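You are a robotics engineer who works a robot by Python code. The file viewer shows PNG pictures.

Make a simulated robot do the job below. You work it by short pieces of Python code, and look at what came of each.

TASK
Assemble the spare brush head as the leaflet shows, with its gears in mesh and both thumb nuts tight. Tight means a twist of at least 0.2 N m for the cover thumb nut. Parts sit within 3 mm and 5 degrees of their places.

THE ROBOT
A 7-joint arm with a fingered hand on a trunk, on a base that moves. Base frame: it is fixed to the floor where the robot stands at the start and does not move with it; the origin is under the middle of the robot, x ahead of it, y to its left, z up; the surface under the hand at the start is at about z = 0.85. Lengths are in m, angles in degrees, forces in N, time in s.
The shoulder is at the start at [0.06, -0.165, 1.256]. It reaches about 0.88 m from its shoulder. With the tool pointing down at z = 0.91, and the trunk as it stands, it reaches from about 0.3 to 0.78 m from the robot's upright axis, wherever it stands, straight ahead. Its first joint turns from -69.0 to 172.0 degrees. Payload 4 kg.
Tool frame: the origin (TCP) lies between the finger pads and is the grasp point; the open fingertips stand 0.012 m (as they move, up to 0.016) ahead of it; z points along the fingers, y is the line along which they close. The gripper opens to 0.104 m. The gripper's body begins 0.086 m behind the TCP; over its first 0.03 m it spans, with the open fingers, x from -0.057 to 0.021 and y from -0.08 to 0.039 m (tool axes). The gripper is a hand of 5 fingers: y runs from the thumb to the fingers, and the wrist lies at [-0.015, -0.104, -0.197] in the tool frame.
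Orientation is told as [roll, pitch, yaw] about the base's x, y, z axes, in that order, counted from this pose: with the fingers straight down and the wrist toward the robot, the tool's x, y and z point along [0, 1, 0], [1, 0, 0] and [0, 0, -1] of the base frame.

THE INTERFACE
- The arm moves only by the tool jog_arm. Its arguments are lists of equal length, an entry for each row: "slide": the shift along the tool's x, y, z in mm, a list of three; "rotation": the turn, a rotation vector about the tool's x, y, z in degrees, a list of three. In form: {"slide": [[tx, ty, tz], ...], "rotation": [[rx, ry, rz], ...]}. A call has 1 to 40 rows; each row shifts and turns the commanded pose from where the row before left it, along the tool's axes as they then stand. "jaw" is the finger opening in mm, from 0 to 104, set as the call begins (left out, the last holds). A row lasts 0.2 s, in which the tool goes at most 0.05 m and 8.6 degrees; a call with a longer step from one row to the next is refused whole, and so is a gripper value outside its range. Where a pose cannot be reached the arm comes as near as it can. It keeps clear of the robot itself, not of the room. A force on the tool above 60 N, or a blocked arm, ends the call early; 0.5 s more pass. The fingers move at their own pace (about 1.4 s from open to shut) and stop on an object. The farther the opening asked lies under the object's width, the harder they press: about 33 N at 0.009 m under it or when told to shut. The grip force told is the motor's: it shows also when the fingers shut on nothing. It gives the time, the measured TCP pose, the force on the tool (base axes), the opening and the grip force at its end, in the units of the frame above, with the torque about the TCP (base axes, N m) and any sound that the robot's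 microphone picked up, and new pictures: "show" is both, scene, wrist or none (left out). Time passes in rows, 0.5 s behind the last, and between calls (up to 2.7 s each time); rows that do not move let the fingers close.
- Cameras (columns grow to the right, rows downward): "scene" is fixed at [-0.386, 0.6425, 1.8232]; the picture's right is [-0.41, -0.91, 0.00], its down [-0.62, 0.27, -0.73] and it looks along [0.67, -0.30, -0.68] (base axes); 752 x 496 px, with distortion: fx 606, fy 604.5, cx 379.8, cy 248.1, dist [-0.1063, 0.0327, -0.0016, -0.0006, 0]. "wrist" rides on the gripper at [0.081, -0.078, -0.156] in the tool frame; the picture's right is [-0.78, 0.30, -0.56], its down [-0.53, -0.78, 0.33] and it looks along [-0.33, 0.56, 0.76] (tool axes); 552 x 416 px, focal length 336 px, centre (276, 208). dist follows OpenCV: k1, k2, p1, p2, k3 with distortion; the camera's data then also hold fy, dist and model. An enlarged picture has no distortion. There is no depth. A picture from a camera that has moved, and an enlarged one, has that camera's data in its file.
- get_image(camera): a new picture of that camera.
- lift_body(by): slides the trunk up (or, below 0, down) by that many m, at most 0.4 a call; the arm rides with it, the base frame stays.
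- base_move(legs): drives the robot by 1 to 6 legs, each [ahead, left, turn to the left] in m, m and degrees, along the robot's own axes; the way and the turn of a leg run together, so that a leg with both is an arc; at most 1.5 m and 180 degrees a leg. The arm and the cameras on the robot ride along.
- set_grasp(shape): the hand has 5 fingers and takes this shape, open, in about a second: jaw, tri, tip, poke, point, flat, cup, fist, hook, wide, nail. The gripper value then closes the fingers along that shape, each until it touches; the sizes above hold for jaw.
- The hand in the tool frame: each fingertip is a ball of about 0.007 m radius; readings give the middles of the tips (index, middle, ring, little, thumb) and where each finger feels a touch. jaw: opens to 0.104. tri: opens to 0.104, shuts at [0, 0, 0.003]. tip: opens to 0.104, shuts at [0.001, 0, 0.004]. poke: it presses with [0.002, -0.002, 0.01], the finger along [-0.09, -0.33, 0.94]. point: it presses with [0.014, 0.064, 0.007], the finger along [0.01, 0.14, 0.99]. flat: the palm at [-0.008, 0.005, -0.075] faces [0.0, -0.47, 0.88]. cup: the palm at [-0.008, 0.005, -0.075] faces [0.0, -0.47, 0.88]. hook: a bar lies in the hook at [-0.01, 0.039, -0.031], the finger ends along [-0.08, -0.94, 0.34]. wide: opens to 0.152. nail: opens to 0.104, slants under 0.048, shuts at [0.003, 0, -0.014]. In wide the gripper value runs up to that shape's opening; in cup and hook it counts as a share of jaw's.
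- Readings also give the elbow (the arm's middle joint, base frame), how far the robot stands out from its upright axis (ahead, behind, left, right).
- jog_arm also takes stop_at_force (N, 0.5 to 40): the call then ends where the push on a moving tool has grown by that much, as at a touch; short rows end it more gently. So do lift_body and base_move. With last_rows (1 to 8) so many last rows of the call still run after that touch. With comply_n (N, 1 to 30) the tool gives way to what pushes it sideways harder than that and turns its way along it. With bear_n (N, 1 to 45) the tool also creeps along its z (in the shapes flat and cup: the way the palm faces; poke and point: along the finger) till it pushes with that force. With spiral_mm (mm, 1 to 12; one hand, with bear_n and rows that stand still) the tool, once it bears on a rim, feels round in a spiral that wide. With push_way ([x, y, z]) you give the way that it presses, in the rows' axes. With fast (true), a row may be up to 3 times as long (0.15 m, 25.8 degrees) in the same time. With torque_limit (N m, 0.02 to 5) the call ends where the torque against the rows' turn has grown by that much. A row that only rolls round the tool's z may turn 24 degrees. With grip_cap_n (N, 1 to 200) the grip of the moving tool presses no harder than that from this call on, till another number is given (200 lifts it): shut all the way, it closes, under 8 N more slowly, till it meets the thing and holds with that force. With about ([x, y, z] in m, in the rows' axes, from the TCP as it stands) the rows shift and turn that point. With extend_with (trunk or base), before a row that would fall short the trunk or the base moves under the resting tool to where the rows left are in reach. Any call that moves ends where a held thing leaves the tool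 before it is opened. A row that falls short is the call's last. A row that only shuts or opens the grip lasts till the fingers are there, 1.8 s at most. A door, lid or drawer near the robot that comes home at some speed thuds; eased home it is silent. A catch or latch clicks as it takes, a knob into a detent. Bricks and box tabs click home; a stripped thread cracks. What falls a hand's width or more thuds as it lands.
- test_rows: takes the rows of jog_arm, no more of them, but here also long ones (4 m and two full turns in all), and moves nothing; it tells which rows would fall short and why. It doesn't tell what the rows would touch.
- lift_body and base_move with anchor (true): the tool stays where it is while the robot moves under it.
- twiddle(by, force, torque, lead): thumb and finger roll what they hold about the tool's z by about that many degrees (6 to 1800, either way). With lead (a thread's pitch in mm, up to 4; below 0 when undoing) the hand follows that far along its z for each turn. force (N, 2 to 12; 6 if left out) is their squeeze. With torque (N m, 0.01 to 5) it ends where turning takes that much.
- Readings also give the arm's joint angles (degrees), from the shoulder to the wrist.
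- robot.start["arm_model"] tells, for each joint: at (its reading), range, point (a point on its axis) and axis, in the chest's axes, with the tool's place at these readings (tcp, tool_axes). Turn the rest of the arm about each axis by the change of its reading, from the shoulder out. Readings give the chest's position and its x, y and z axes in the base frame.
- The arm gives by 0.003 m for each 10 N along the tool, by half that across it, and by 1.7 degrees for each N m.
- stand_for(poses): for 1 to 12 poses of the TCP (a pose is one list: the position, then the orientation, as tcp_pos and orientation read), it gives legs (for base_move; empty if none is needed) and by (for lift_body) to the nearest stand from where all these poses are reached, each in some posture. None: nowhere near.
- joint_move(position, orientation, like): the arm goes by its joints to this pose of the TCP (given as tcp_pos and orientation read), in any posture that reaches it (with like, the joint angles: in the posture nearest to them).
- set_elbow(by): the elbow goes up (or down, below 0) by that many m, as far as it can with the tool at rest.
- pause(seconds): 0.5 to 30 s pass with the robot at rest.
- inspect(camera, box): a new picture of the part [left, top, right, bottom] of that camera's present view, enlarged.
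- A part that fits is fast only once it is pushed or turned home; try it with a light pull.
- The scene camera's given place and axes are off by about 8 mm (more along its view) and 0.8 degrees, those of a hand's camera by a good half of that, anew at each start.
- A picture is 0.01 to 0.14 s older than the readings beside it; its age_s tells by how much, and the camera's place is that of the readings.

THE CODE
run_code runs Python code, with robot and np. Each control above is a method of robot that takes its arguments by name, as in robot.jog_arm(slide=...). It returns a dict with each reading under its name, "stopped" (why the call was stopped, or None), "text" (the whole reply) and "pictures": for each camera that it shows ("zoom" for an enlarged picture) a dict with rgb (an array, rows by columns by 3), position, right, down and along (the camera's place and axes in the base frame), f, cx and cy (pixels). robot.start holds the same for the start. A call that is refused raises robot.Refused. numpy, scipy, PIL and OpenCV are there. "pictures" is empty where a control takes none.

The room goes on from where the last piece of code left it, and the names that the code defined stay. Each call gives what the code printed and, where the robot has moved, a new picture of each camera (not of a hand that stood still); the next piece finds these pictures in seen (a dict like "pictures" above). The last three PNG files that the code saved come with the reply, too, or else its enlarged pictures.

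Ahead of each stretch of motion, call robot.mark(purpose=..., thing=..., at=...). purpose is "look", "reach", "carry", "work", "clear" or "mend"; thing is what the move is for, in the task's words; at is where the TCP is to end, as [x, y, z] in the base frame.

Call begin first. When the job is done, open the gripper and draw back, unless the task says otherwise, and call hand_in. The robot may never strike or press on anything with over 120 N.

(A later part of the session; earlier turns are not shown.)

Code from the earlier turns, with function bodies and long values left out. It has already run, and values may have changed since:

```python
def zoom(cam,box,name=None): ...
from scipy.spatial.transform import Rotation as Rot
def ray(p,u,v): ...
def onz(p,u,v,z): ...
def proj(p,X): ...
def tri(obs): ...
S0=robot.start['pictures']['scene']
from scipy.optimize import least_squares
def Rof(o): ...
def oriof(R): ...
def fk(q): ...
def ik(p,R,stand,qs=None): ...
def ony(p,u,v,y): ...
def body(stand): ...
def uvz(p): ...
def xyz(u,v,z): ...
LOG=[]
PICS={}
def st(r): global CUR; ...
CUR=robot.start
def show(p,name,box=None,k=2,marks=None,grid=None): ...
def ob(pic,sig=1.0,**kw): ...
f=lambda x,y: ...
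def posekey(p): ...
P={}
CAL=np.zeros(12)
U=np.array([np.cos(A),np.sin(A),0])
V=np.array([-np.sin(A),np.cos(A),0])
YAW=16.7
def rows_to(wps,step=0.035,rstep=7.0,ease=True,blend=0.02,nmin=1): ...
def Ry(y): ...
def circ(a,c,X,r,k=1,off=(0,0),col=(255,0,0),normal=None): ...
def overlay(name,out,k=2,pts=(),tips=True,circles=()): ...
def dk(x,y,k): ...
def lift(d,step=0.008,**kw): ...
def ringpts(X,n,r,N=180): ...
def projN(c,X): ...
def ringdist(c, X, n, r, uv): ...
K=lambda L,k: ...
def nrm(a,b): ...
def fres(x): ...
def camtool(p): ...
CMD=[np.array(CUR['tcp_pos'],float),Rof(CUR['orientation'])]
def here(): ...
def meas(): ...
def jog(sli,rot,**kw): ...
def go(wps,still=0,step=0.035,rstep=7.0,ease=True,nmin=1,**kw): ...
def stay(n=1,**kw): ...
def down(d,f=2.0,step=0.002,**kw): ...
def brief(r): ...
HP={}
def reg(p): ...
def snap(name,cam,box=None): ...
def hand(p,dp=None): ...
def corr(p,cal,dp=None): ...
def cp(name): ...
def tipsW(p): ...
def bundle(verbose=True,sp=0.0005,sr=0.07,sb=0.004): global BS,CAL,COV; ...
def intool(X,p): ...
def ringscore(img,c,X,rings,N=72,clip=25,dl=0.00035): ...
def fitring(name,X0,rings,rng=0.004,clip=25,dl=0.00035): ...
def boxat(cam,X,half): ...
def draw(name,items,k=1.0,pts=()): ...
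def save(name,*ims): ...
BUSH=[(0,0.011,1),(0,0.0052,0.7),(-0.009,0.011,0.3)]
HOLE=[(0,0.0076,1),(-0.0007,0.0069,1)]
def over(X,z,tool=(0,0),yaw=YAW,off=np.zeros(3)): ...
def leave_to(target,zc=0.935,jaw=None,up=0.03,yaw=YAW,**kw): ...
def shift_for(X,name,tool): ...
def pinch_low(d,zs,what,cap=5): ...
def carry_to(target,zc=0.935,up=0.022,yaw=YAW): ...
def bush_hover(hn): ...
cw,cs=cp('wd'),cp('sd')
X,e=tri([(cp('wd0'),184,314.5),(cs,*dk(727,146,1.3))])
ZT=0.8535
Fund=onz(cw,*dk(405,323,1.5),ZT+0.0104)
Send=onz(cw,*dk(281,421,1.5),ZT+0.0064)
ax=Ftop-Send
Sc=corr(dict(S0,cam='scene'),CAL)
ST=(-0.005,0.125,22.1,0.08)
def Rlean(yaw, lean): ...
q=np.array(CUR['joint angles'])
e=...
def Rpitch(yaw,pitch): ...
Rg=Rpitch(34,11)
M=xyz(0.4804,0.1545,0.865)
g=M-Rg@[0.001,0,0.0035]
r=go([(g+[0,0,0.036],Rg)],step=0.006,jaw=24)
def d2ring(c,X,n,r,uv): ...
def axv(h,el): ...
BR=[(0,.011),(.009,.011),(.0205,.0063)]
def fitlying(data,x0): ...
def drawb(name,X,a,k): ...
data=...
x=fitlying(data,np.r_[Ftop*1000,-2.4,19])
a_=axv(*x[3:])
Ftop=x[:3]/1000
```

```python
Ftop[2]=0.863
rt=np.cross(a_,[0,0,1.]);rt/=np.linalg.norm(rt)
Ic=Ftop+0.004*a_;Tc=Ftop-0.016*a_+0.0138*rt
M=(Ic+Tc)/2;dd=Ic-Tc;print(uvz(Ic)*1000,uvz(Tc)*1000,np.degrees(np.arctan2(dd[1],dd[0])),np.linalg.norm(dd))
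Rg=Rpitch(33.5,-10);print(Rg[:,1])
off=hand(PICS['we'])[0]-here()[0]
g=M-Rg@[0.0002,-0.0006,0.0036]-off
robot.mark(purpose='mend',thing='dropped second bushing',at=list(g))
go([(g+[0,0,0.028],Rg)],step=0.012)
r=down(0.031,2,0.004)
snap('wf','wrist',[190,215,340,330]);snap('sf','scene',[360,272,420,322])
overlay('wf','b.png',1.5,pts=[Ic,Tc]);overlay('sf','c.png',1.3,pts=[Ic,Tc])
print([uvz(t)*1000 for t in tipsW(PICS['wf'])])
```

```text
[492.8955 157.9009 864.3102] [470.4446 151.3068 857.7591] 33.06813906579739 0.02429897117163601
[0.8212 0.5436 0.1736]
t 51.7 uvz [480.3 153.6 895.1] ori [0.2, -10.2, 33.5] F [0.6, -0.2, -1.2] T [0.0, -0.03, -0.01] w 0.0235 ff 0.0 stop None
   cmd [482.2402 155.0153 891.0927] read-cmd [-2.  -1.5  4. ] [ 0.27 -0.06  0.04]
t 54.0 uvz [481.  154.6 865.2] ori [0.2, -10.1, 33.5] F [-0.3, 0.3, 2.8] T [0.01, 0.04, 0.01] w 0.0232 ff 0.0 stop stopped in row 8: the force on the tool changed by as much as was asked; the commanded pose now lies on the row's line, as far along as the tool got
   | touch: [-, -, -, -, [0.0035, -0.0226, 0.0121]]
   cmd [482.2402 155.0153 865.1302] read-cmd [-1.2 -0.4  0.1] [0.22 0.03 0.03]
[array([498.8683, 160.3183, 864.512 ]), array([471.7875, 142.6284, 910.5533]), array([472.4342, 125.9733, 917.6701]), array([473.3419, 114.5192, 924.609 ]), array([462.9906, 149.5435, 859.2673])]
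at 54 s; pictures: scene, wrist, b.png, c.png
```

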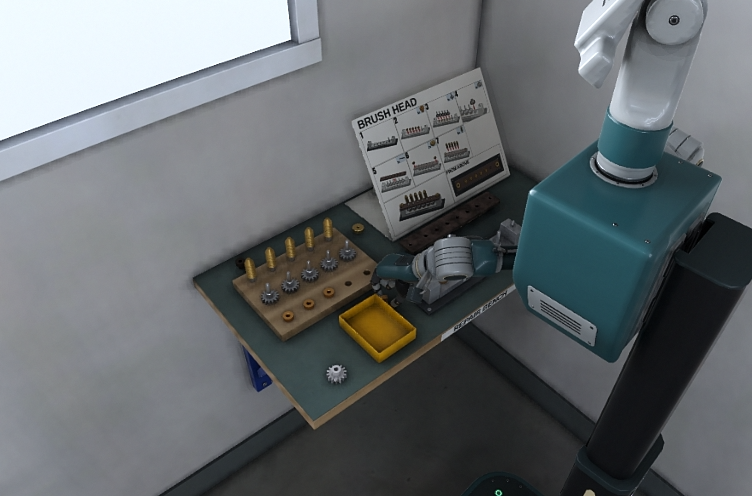

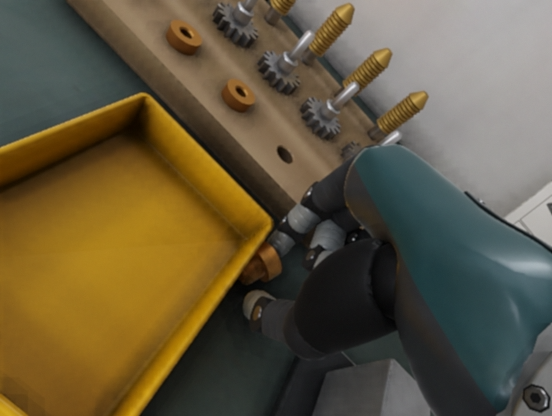

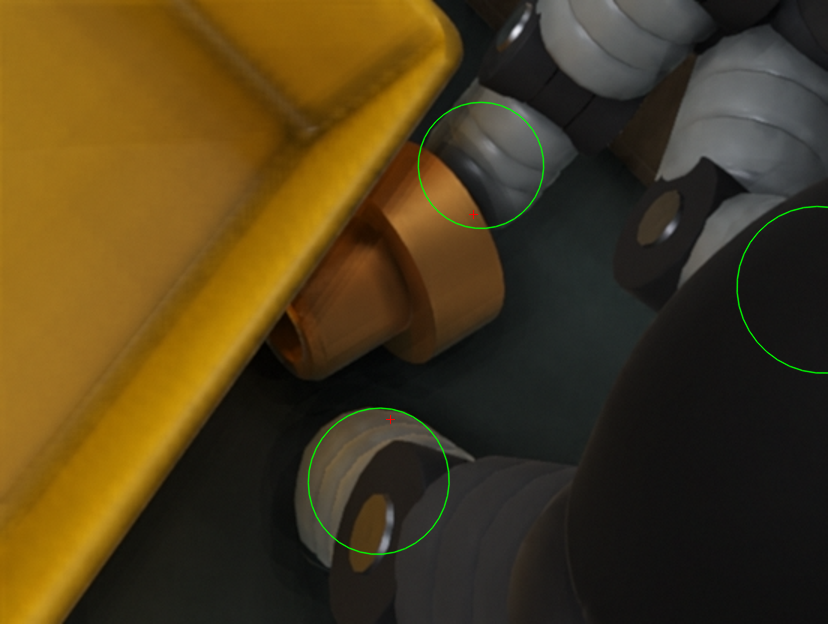

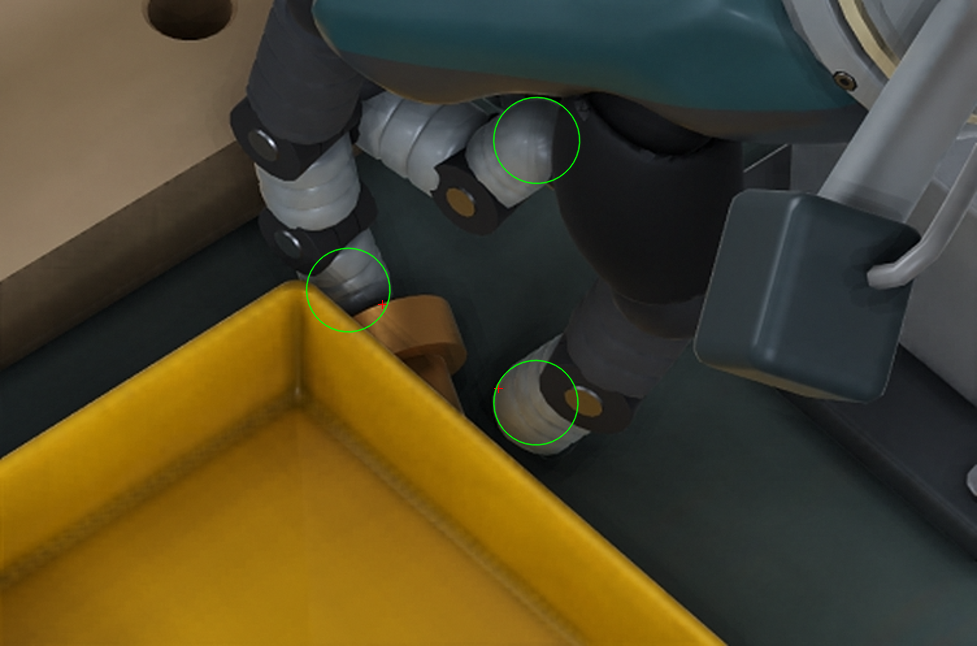

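```python
r=stay(3,jaw=0,grip_cap_n=4);print(r['fingertips'][0],r['fingertips'][4])
snap('wf','wrist',[210,225,320,310]);snap('sf','scene',[360,272,420,322])
overlay('wf','b.png',1.5,pts=[Ic,Tc]);overlay('sf','c.png',1.3,pts=[Ic,Tc])
```

```text
t 55.5 uvz [480.  154.3 866. ] ori [0.2, -10.2, 33.5] F [0.5, 0.4, 0.0] T [0.03, -0.02, -0.03] w 0.0068 ff 2.9 stop None
   | mean force: [0.06, -0.24, 0.68]
   | touch: [[0.002, 0.006, 0.0038], -, -, -, [0.0014, -0.0053, 0.0029]]
   cmd [482.2402 155.0153 865.1302] read-cmd [-2.3 -0.7  0.9] [ 0.27 -0.06  0.04]
[0.0005, 0.0108, 0.0041] [0.0001, -0.0113, 0.0028]
at 56 s; pictures: scene, wrist, b.png, c.png
```

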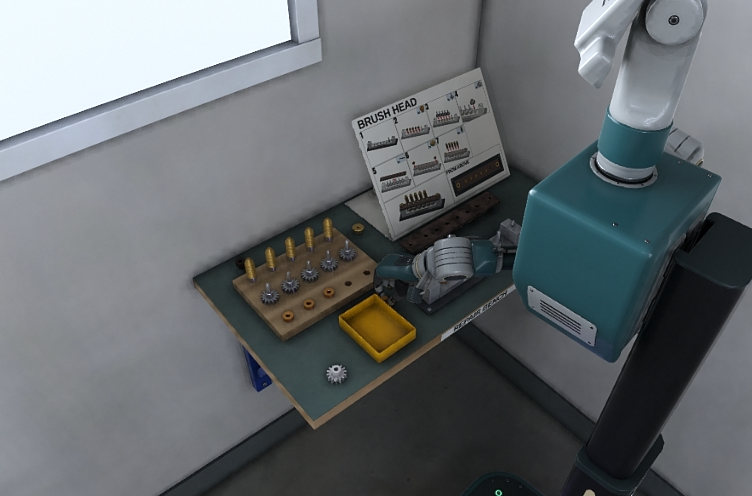

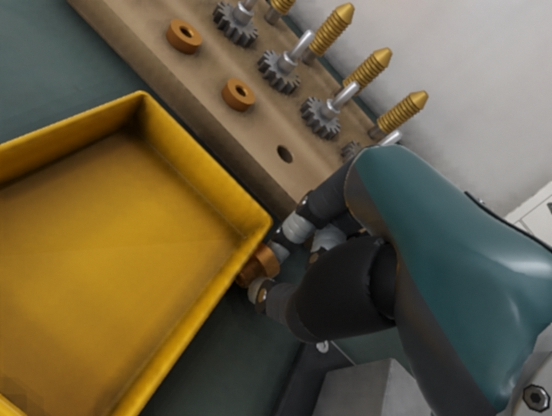

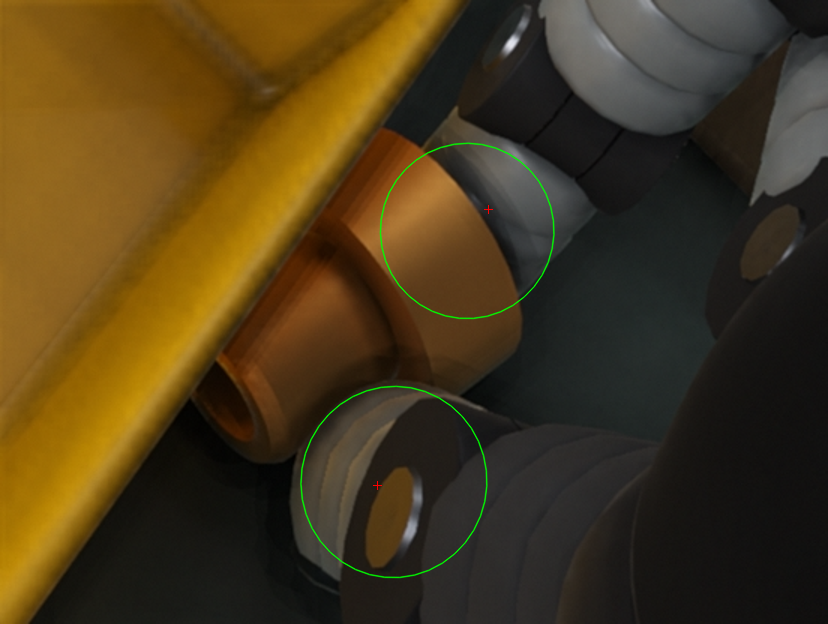

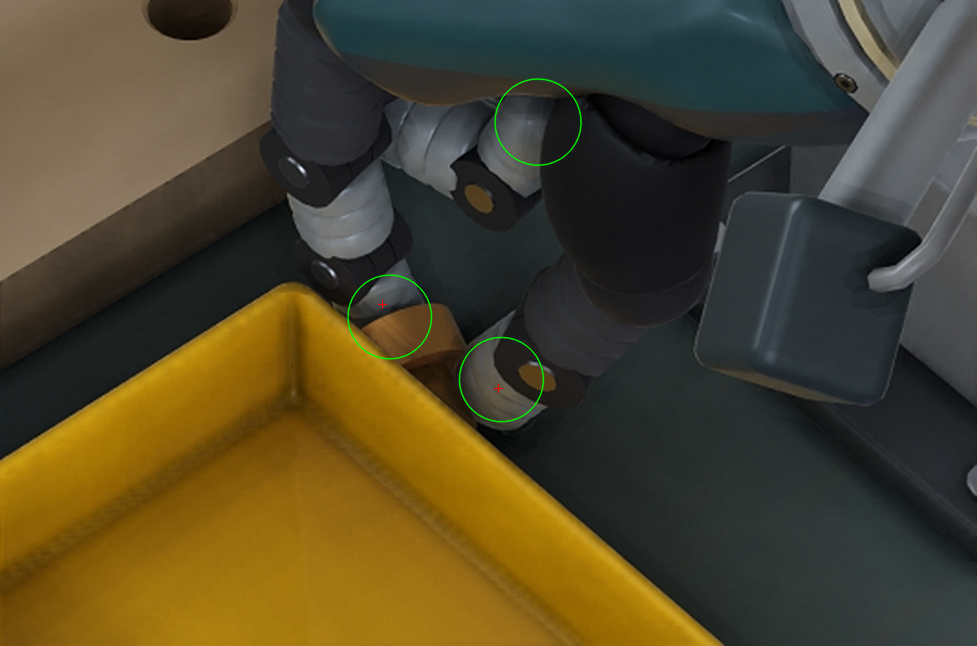

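```python
p,R=here();Mt=np.array([0.0003,-0.0003,0.0035]);M0=p+R@Mt
R2=Rpitch(33.5+97,-10);M2=xyz(0.494,0.133,M0[2])
g=M2-R2@Mt
robot.mark(purpose='mend',thing='dropped second bushing',at=list(g))
go([(p-0.005*V+[0,0,0.004],R),(p-0.008*V+0.004*U+[0,0,0.042],R)],step=0.01)
assert CUR['gripper_width']>0.004 and not CUR['stopped']
go([(g+[0,0,0.046],R2)],rstep=8)
assert CUR['gripper_width']>0.004 and not CUR['stopped']
print(CUR['joint angles'])
go([(g+[0,0,0.008],R2)],step=0.012)
snap('wf','wrist',[190,215,340,330]);snap('sf','scene',[360,262,430,317])
overlay('wf','b.png',1.5);overlay('sf','c.png',1.3)
```

```text
t 57.2 uvz [485.1 146.3 907.2] ori [0.2, -10.2, 33.5] F [-0.5, -0.4, 0.5] T [-0.01, 0.05, 0.02] w 0.0069 ff 3.1 stop None
   | touch: [[0.0014, 0.0063, 0.0037], -, -, -, [0.001, -0.0045, 0.0036]]
   cmd [486.2402 147.0153 907.1302] read-cmd [-1.1 -0.7  0.1] [ 0.27 -0.06  0.04]
t 60.5 uvz [494.3 131.8 911.3] ori [-0.1, -10.5, 130.2] F [-0.2, -0.2, -0.2] T [0.01, 0.0, 0.02] w 0.005 ff 3.1 stop None
   | touch: [[0.0014, 0.0064, 0.0027], -, -, -, [0.0008, -0.005, 0.0029]]
   cmd [494.4005 132.8353 911.1302] read-cmd [-0.1 -1.   0.2] [ 0.44  0.25 -0.32]
[49.2, 37.1, -70.9, 83.4, 106.6, -64.1, -80.5]
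t 62.0 uvz [494.1 133.2 880.8] ori [-0.5, -10.5, 130.7] F [0.9, 0.6, 12.6] T [0.09, 0.07, -0.01] w 0.0042 ff 4.7 stop None
   | touch: [[0.0002, 0.008, 0.01], -, -, -, -]
   cmd [494.4005 132.8353 873.1302] read-cmd [-0.3  0.4  7.7] [ 0.7  -0.05  0.11]
at 62 s; pictures: scene, wrist, b.png, c.png
```

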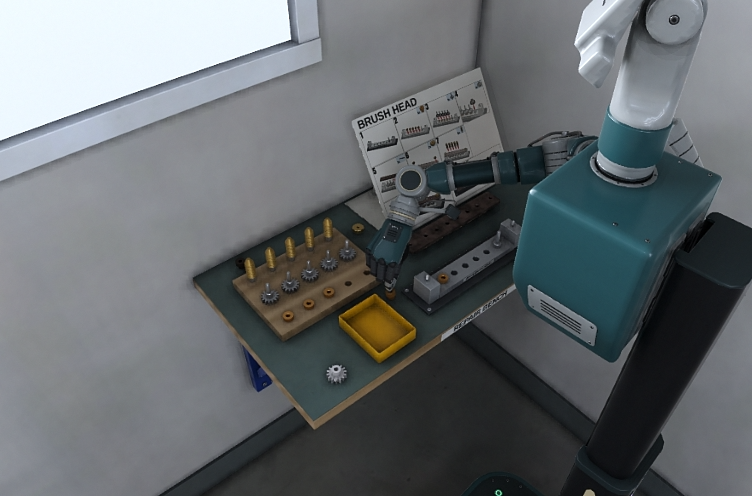

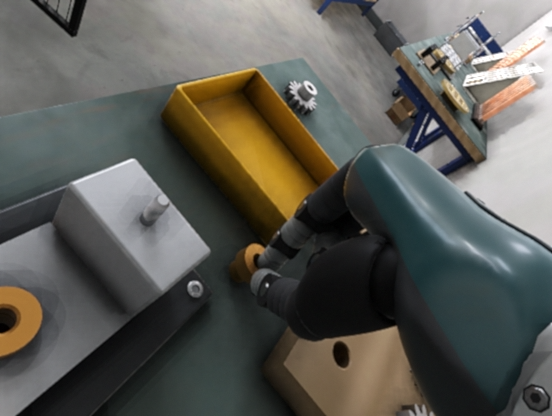

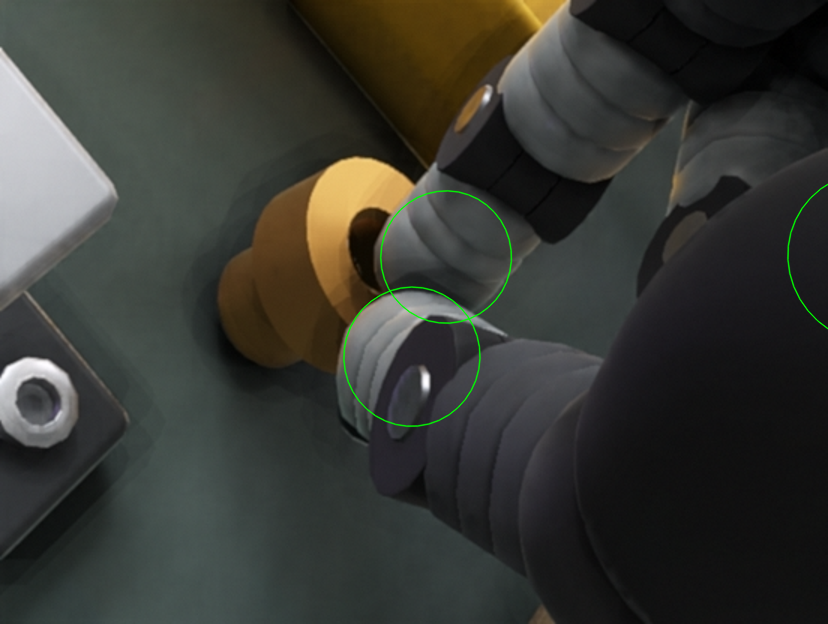

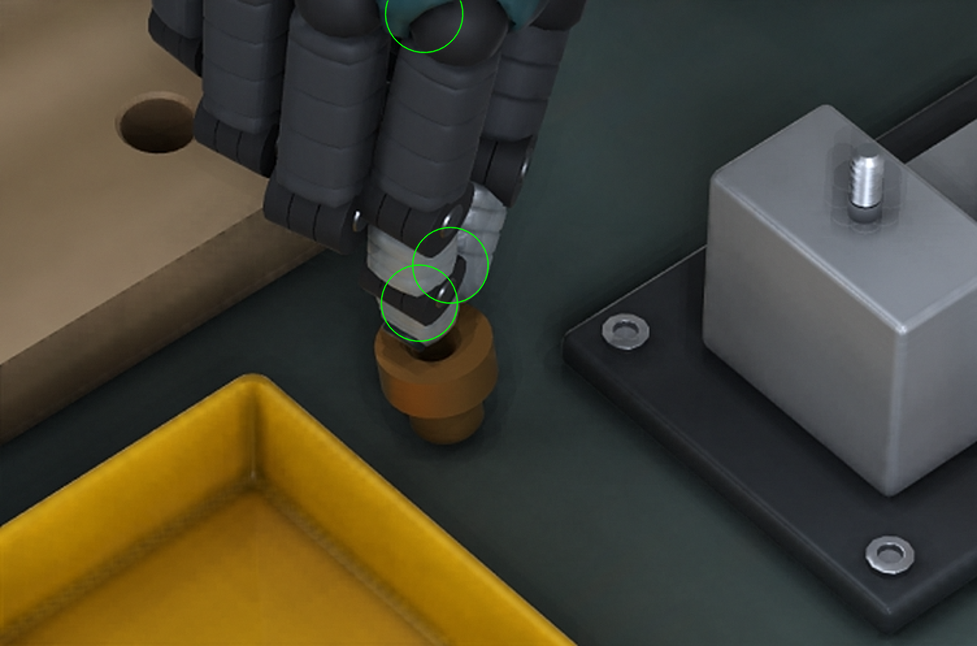

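```python
snap('wg','wrist',[220,230,300,300]);snap('sg','scene',[376,280,406,302])
show(PICS['wg'],'a.png',k=1.5);show(PICS['sg'],'b.png',k=1.3)
print(CUR['fingertips'],[uvz(t)*1000 for t in tipsW(PICS['wg'])])
```

```text
[[0.0008, 0.0063, 0.0027], [-0.0083, -0.0026, -0.0538], [-0.0259, -0.0056, -0.0609], [-0.0363, -0.0069, -0.0669], [0.0013, -0.006, 0.0017]] [array([490.0898, 139.5848, 878.3447]), array([505.6888, 125.6742, 932.3579]), array([523.4444, 128.9085, 938.9495]), array([533.866 , 130.9375, 944.7049]), array([494.6208, 128.1647, 877.0835])]
at 62 s; pictures: a.png, b.png
```

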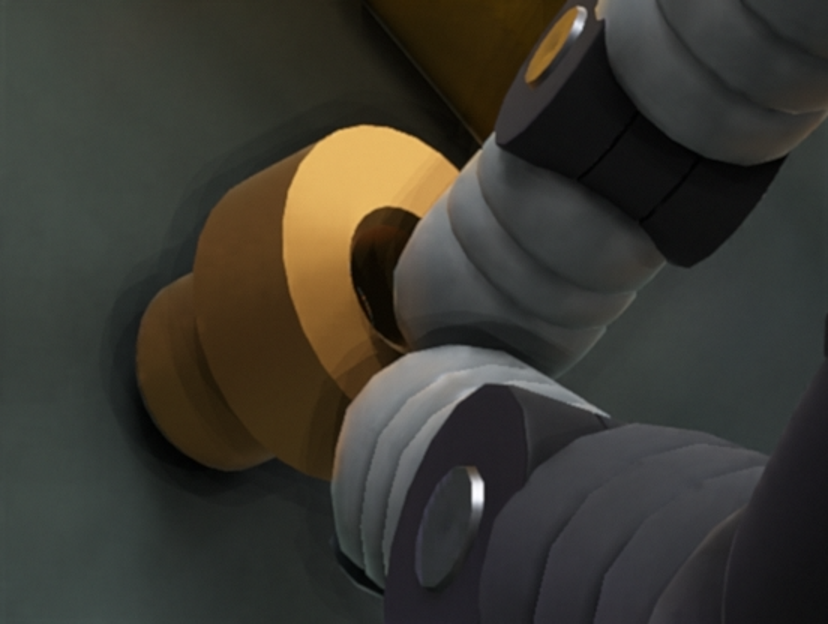

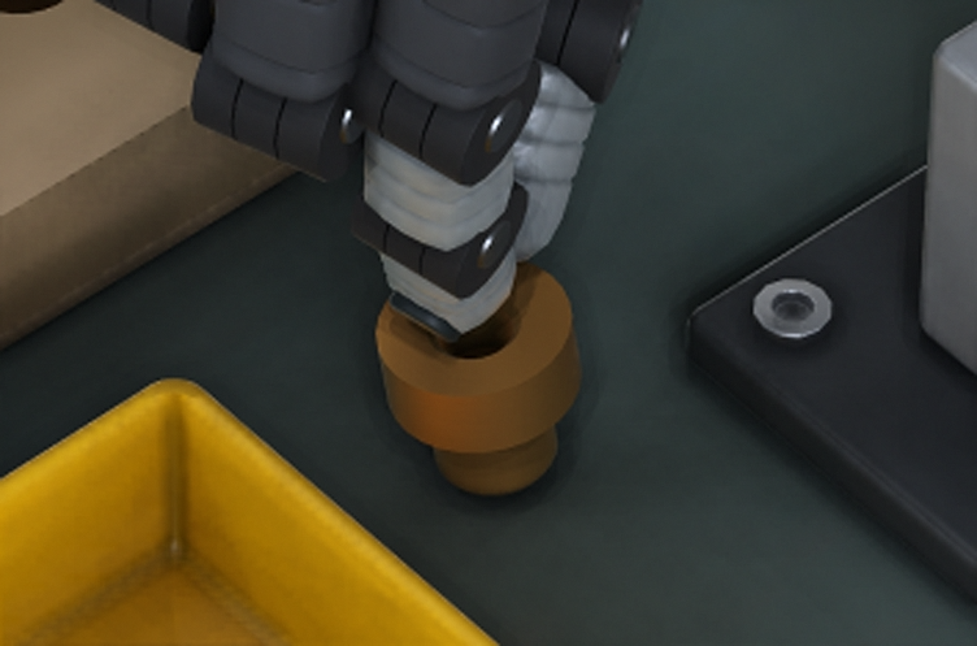

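```python
def fitup(data,X0):
    def f(x):
        a=nrm(x[3]/100,x[4]/100);X=x[:3]/1000
        return np.concatenate([d2ring(c,X-a*BR[i][0],a,BR[i][1],uv) for c,i,uv in data])
    s=least_squares(f,np.r_[X0*1000,0,0],method='lm',max_nfev=600);a=nrm(s.x[3]/100,s.x[4]/100)
    print('top',uvz(s.x[:3]),'tilt u,v',np.degrees(np.arctan(s.x[3:]/100)),'rms',s.fun.std(),'end',uvz(s.x[:3]-20.5*a));return s.x[:3]/1000,a
cw,cs=cp('wg'),cp('sg')
data=[(cw,0,K([(455,167),(415,138),(365,124),(320,141),(292,180),(283,230),(292,300),(320,360),(348,397)],1.5)),(cw,1,K([(215,205),(196,245),(196,305),(215,370),(255,435),(300,470)],1.5)),(cw,2,K([(155,295),(138,335),(140,385),(165,435),(205,465),(240,470)],1.5)),
(cs,0,K([(388,300),(376,330),(388,365),(425,390),(470,396),(530,378),(565,340),(570,305),(545,272)],1.3)),(cs,1,K([(392,415),(430,443),(480,452),(540,433),(575,400),(581,370)],1.3)),(cs,2,K([(440,470),(465,490),(495,495),(535,484),(556,455)],1.3))]
Xu,au=fitup(data,xyz(.487,.137,.871))
save('a.png',drawb('wg',Xu,au,1),drawb('sg',Xu,au,1))
```

```text
top [486.1278 139.4769 871.0844] tilt u,v [6.6658 5.1421] rms 0.20949340894643548 end [483.7576 137.6519 850.8038]
at 62 s; pictures: a.png
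```

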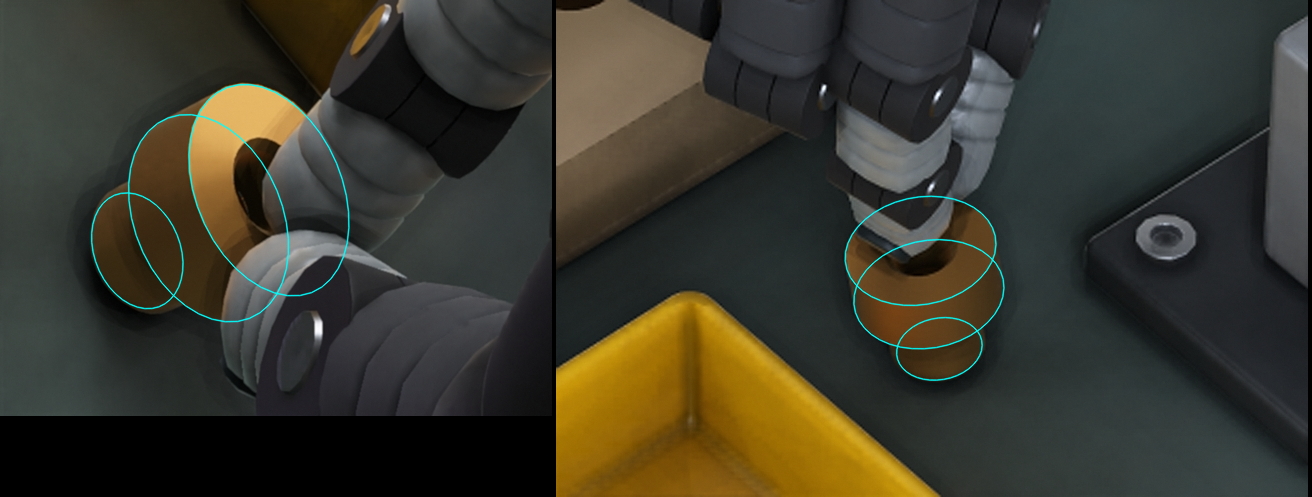

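```python
p,R=here()
steps=[(-1.1,-0.8,1.5),(-1.1,-0.8,1.0),(0,0,1.5),(0,0,1.5),(0,0,1.5),(0,0,1.5),(0,0,2),(0,0,4),(0,0,8),(0,0,10)]
robot.mark(purpose='mend',thing='dropped second bushing',at=list(p+xyz(*np.sum(steps,0))/1000))
r=jog([R.T@xyz(*s) for s in steps],[[0,0,0]]*len(steps))
snap('wg','wrist',[175,230,285,313]);snap('sg','scene',[376,280,406,302])
save('a.png',PICS['wg']['rgb'],PICS['sg']['rgb'])
```

```text
t 63.9 uvz [491.2 129.5 881.9] ori [-0.3, -10.1, 130.6] F [-1.0, 0.5, -0.6] T [0.0, 0.06, 0.0] w 0.0 ff 3.5 stop stopped in row 7: the held thing left the tool; the commanded pose is now the measured one
   cmd [492.2005 131.2353 881.9302] read-cmd [-1.  -1.7 -0. ] [ 0.27 -0.16  0.05]
at 64 s; pictures: scene, wrist, a.png
```

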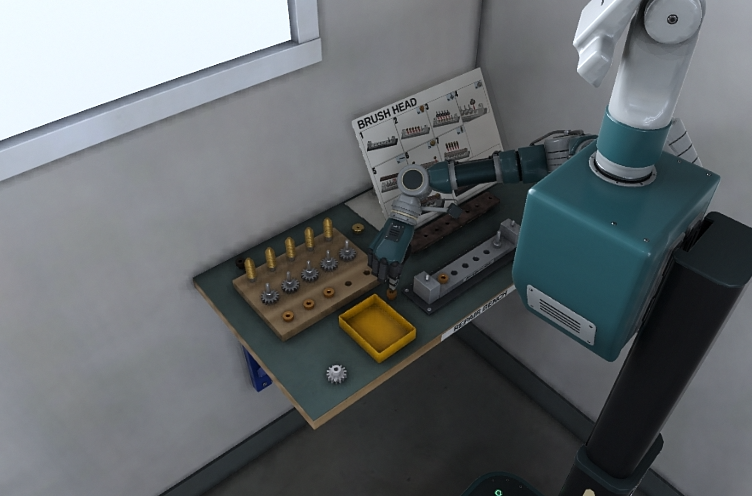

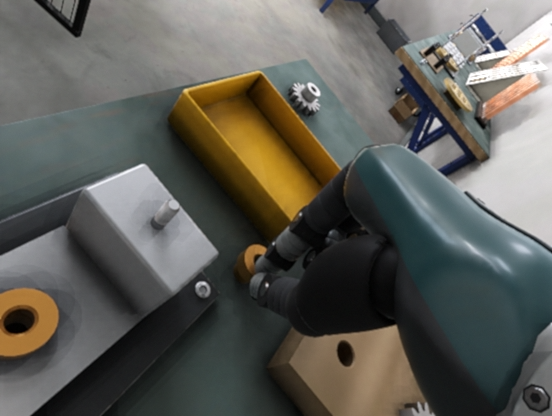

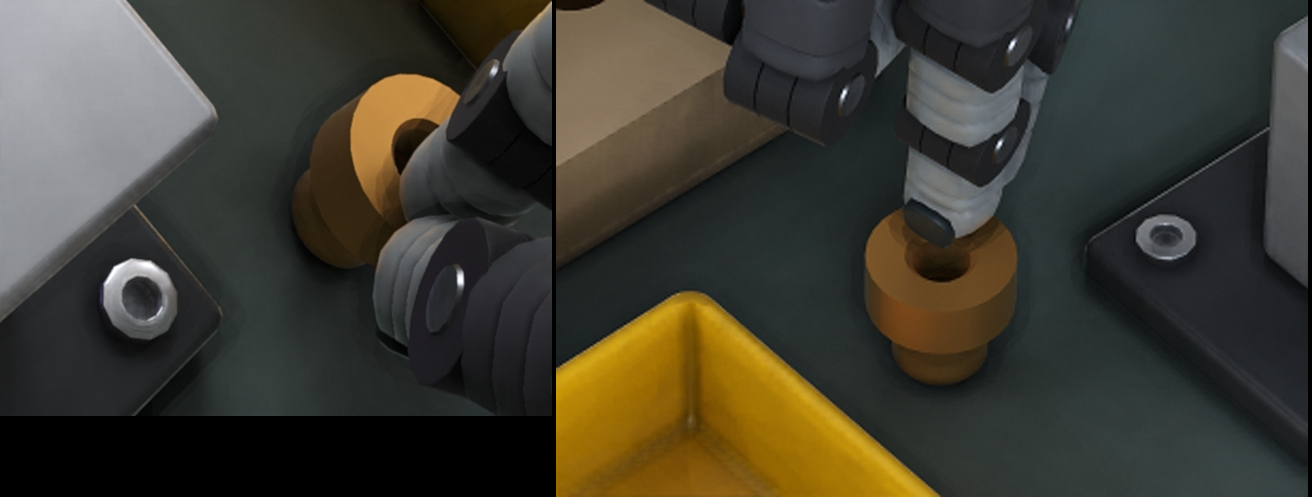

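```python
CMD[0]=HP[posekey(PICS['wg'])][0].copy()
Xs,s=fitring('sg',xyz(.4837,.1376,.8712),BUSH,0.002);print(uvz(Xs)*1000,s)
p,R=here()
g=over(Xs,0.905,(0,0.001))
robot.mark(purpose='mend',thing='dropped second bushing',at=[g[0],g[1],0.87])
go([(p+[0,0,0.03],R),(g+[0,0,0.012],Ry(75)),(g,Ry(YAW))],step=0.015,rstep=8)
r=st(robot.set_grasp(shape='tri'))
r=go([(g-[0,0,0.012],Ry(YAW))],step=0.0025,jaw=30);print(r['fingertips'],r['joint angles'])
snap('wb','wrist',[195,225,315,315])
X,s=fitring('wb',Xs,BUSH);print('bush',uvz(X)*1000,s,'in tool',intool(X,PICS['wb'])*1000)
snap('sg','scene',[365,270,415,307])
save('a.png',draw('wb',[(X,BUSH)]),draw('sg',[(Xs,BUSH)]))
```

```text
[483.4029 137.8916 871.2   ] 35.71210479736328
t 68.2 uvz [482.  136.  906.5] ori [0.2, -0.4, 16.6] F [-0.2, 0.3, -0.4] T [0.01, 0.01, -0.02] w 0.0 ff 3.6 stop None
   cmd [482.4029 137.8916 905.    ] read-cmd [-0.4 -1.9  1.5] [ 0.31 -0.33 -0.1 ]
t 72.0 uvz [482.5 137.2 895. ] ori [0.2, -0.4, 16.7] F [1.1, 0.0, 0.5] T [0.03, 0.0, 0.02] w 0.0302 ff 0.0 stop None
   cmd [482.4029 137.8916 893.    ] read-cmd [ 0.1 -0.7  2. ] [ 0.31 -0.33  0.  ]
[[0.0094, 0.0226, 0.0038], [-0.0099, 0.0219, 0.0036], [-0.0254, -0.0064, -0.0561], [-0.0357, -0.008, -0.0623], [0.0003, -0.0228, 0.0032]] [24.6, 28.0, -61.6, 112.9, 0.0, -85.1, 69.3]
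bush [484.5218 137.4623 871.2   ] 45.6822509765625 in tool [ 0.5472  2.1534 22.5397]
at 72 s; pictures: scene, wrist, a.png
```

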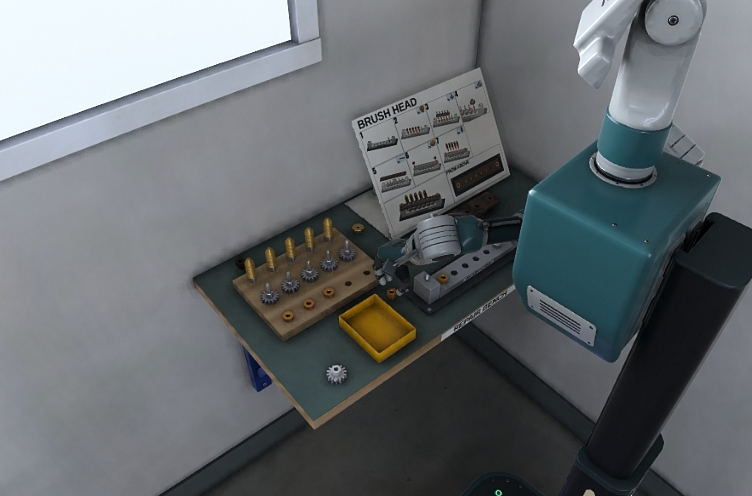

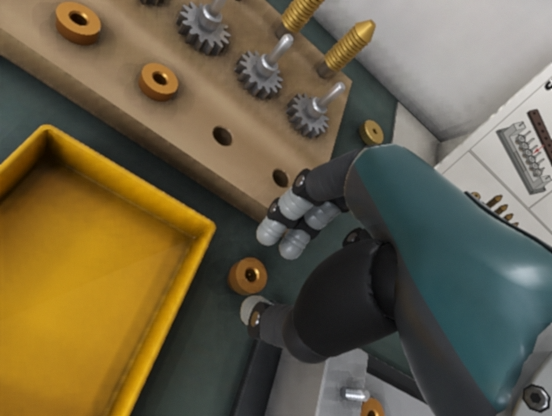

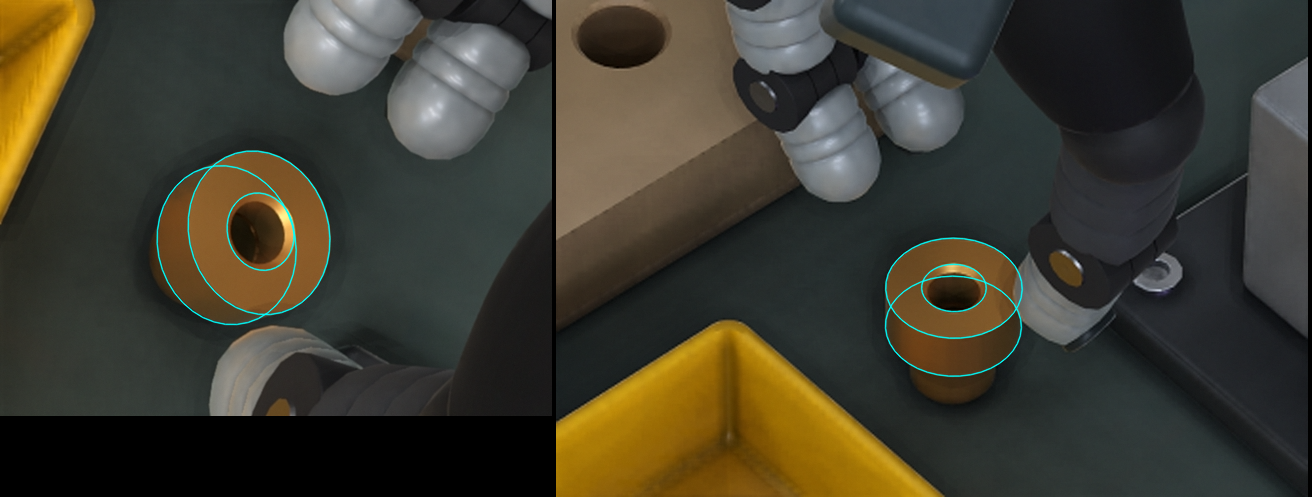

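```python
d=shift_for(X,'wb',(-0.0002,0.0016));p,R=here();q=p+d-[0,0,0.0237]
robot.mark(purpose='reach',thing='second bushing',at=list(q))
go([(p+d-[0,0,0.008],R),(q,R)],step=0.01)
r=stay(3,jaw=0,grip_cap_n=6);print(r['fingertips'])
snap('wb','wrist',[215,225,315,315]);snap('sg','scene',[370,274,415,307])
save('a.png',PICS['wb']['rgb'],PICS['sg']['rgb'])
```

```text
t 73.2 uvz [484.3 138.6 870.3] ori [0.2, -0.4, 16.7] F [-0.6, 0.0, 1.0] T [0.0, -0.01, 0.0] w 0.0302 ff 0.1 stop None
   cmd [483.1324 138.716  869.3   ] read-cmd [ 1.1 -0.1  1. ] [ 0.31 -0.33  0.  ]
t 74.7 uvz [484.3 138.6 870.5] ori [0.2, -0.5, 16.7] F [0.6, -0.5, 0.0] T [-0.01, -0.03, 0.01] w 0.0145 ff 3.7 stop None
   | mean force: [-0.02, -0.24, 0.18]
   | touch: [[0.0052, 0.0102, 0.0037], [-0.0053, 0.0118, 0.0039], -, -, [-0.0002, -0.0084, 0.003]]
   cmd [483.1324 138.716  869.3   ] read-cmd [ 1.1 -0.1  1.2] [ 0.34 -0.42  0.  ]
[[0.009, 0.0154, 0.0031], [-0.0079, 0.0157, 0.0035], [-0.0251, -0.0076, -0.0586], [-0.0359, -0.0084, -0.0653], [-0.0001, -0.0138, 0.0035]]
at 75 s; pictures: scene, wrist, a.png
```

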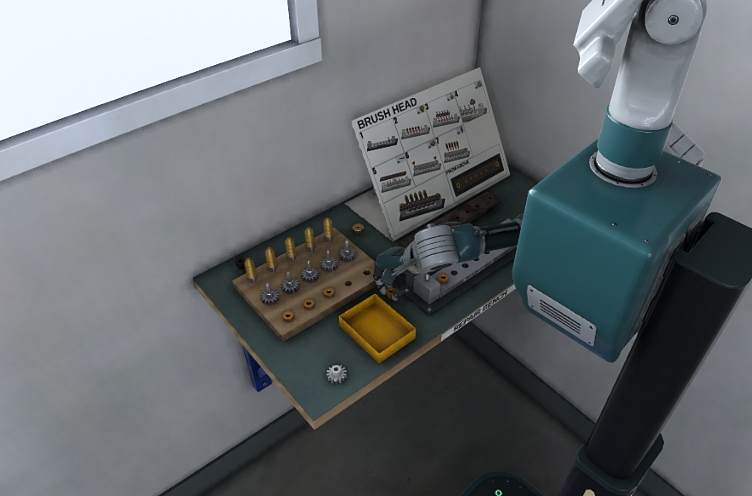

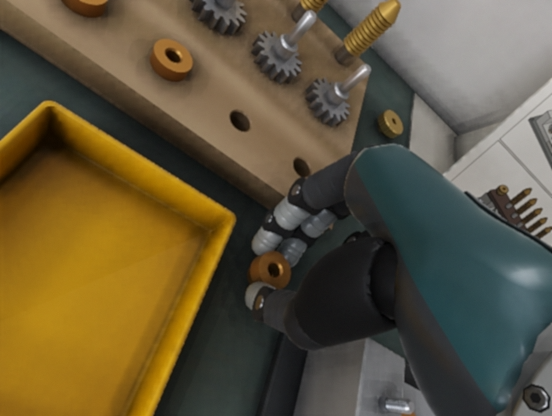

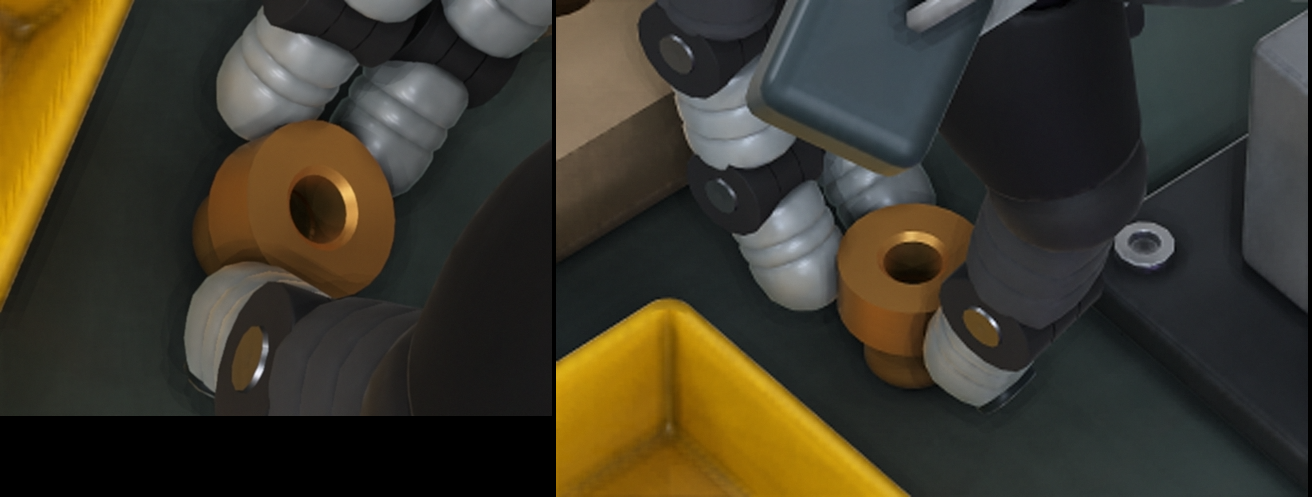

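```python
def bush_hover(hn,bt=(0.002,0,-0.015)):
    snap('wh','wrist',[205,220,325,320]);T_,R_=hand(PICS['wh'])
    Xb,sb=fitring('wh',T_+R_@bt,BUSH,0.003);Xh,sh=fitring('wh',P[hn],HOLE)
    snap('sh','scene',boxat('scene',P[hn]+[0,0,0.02],30))
    d=Xh-Xb;d[2]=0
    print('held in tool',intool(Xb,PICS['wh'])*1000,sb,'hole',uvz(Xh)*1000,sh,'shift',uvz(d)*1000)
    save('a.png',draw('wh',[(Xb,BUSH+[(-0.020,0.0068)]),(Xh,HOLE)]),draw('sh',[(Xb+P[hn]-Xh,BUSH+[(-0.020,0.0068)]),(P[hn],HOLE)]))
    return d
g=over(P['h2'],0.906,(0,0.002))
robot.mark(purpose='carry',thing='second bushing',at=[g[0],g[1],0.885])
p,R=here()
r=go([(p+[0,0,0.05],R),(p+[0,0,0.072]-0.025*V,R),(xyz(0.465,0.04,0.944),R),(np.r_[g[:2],0.93],R),(g,R)],step=0.02)
d=bush_hover('h2',(0,0.002,-0.0012))
```

```text
t 76.7 uvz [477.6  96.5 943.4] ori [-0.1, -0.1, 16.8] F [0.1, -0.5, -0.3] T [-0.01, -0.01, 0.02] w 0.0008 ff 0.1 stop stopped in row 8: the held thing left the tool; the commanded pose is now the measured one
   cmd [478.8738  96.4031 941.9341] read-cmd [-1.3  0.1  1.5] [-0.07 -0.12  0.1 ]
held in tool [-3.7011  3.5332 -1.1916] 16.709287643432617 hole [426.9899  -8.9957 872.6552] 3.9623212814331055 shift [ -54.3643 -102.1816    0.    ]
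at 77 s; pictures: scene, wrist, a.png
```

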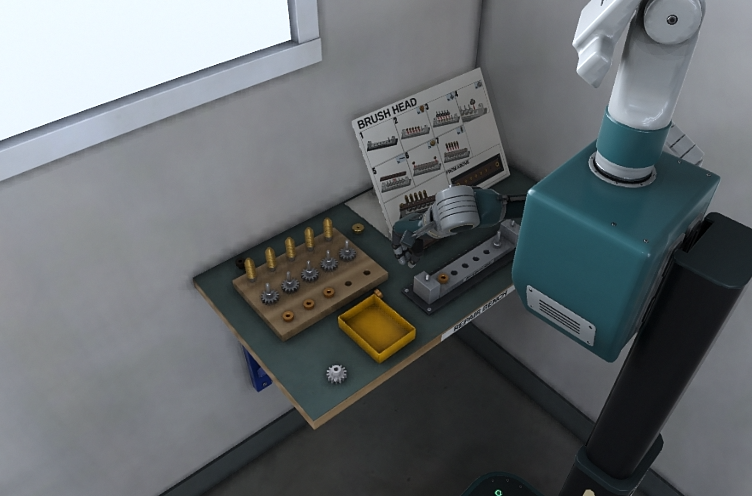

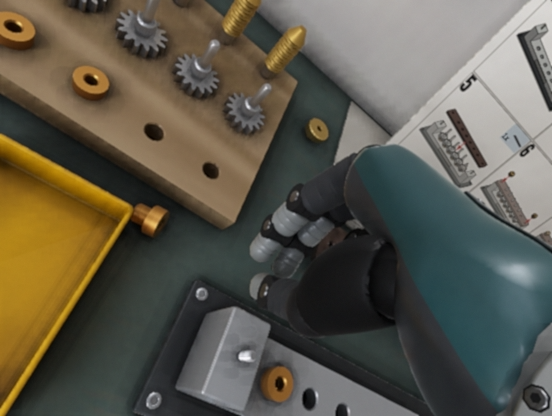

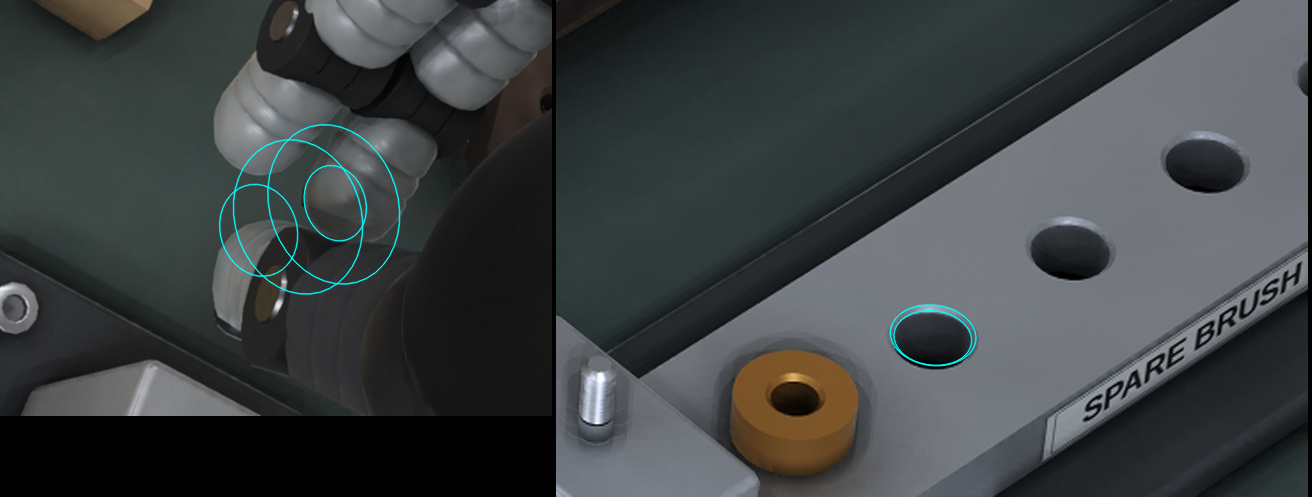

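```python
snap('wd','wrist',[100,180,200,255]);snap('sd','scene',[360,278,405,312])
show(PICS['wd'],'a.png',k=1.5);show(PICS['sd'],'b.png',k=1.3)
print(LOG[-1]['text'])
print([k for k in dir(robot) if not k.startswith('_')])
```

```text
clock: 76.7
tcp_pos: [0.4297, 0.2297, 0.9434]
orientation: [-0.1, -0.1, 16.8]
wrist_force: [0.1, -0.5, -0.3]
torque: [-0.01, -0.01, 0.02]
gripper_width: 0.0008
finger_force: 0.1
shape: tri
fingertips: [[0.008, 0.0102, 0.004], [-0.009, 0.0076, 0.0041], [-0.0252, -0.0067, -0.0557], [-0.0359, -0.0079, -0.0622], [-0.0003, -0.0087, 0.0026]]
joint angles: [25.6, 35.1, -57.3, 122.8, 6.4, -89.7, 67.1]
elbow: [0.3063, -0.1273, 1.0817]
joints allow a turn about the tool's z of: [60.0, -250.0]
trunk travel left (down, up): [-0.832, 0.078]
robot x, y, heading: [-0.0052, 0.1249, 22.1]
stands out: [0.49, 0.24, 0.24, 0.424]
chest position: [0.0006, 0.1202, 1.338]
chest axes: [[0.9276, 0.3736, -0.0023], [-0.3736, 0.9276, 0.0012], [0.0025, -0.0003, 1.0]]
stopped in row 8: the held thing left the tool; the commanded pose is now the measured one
['Refused', 'start']
at 77 s; pictures: a.png, b.png
```

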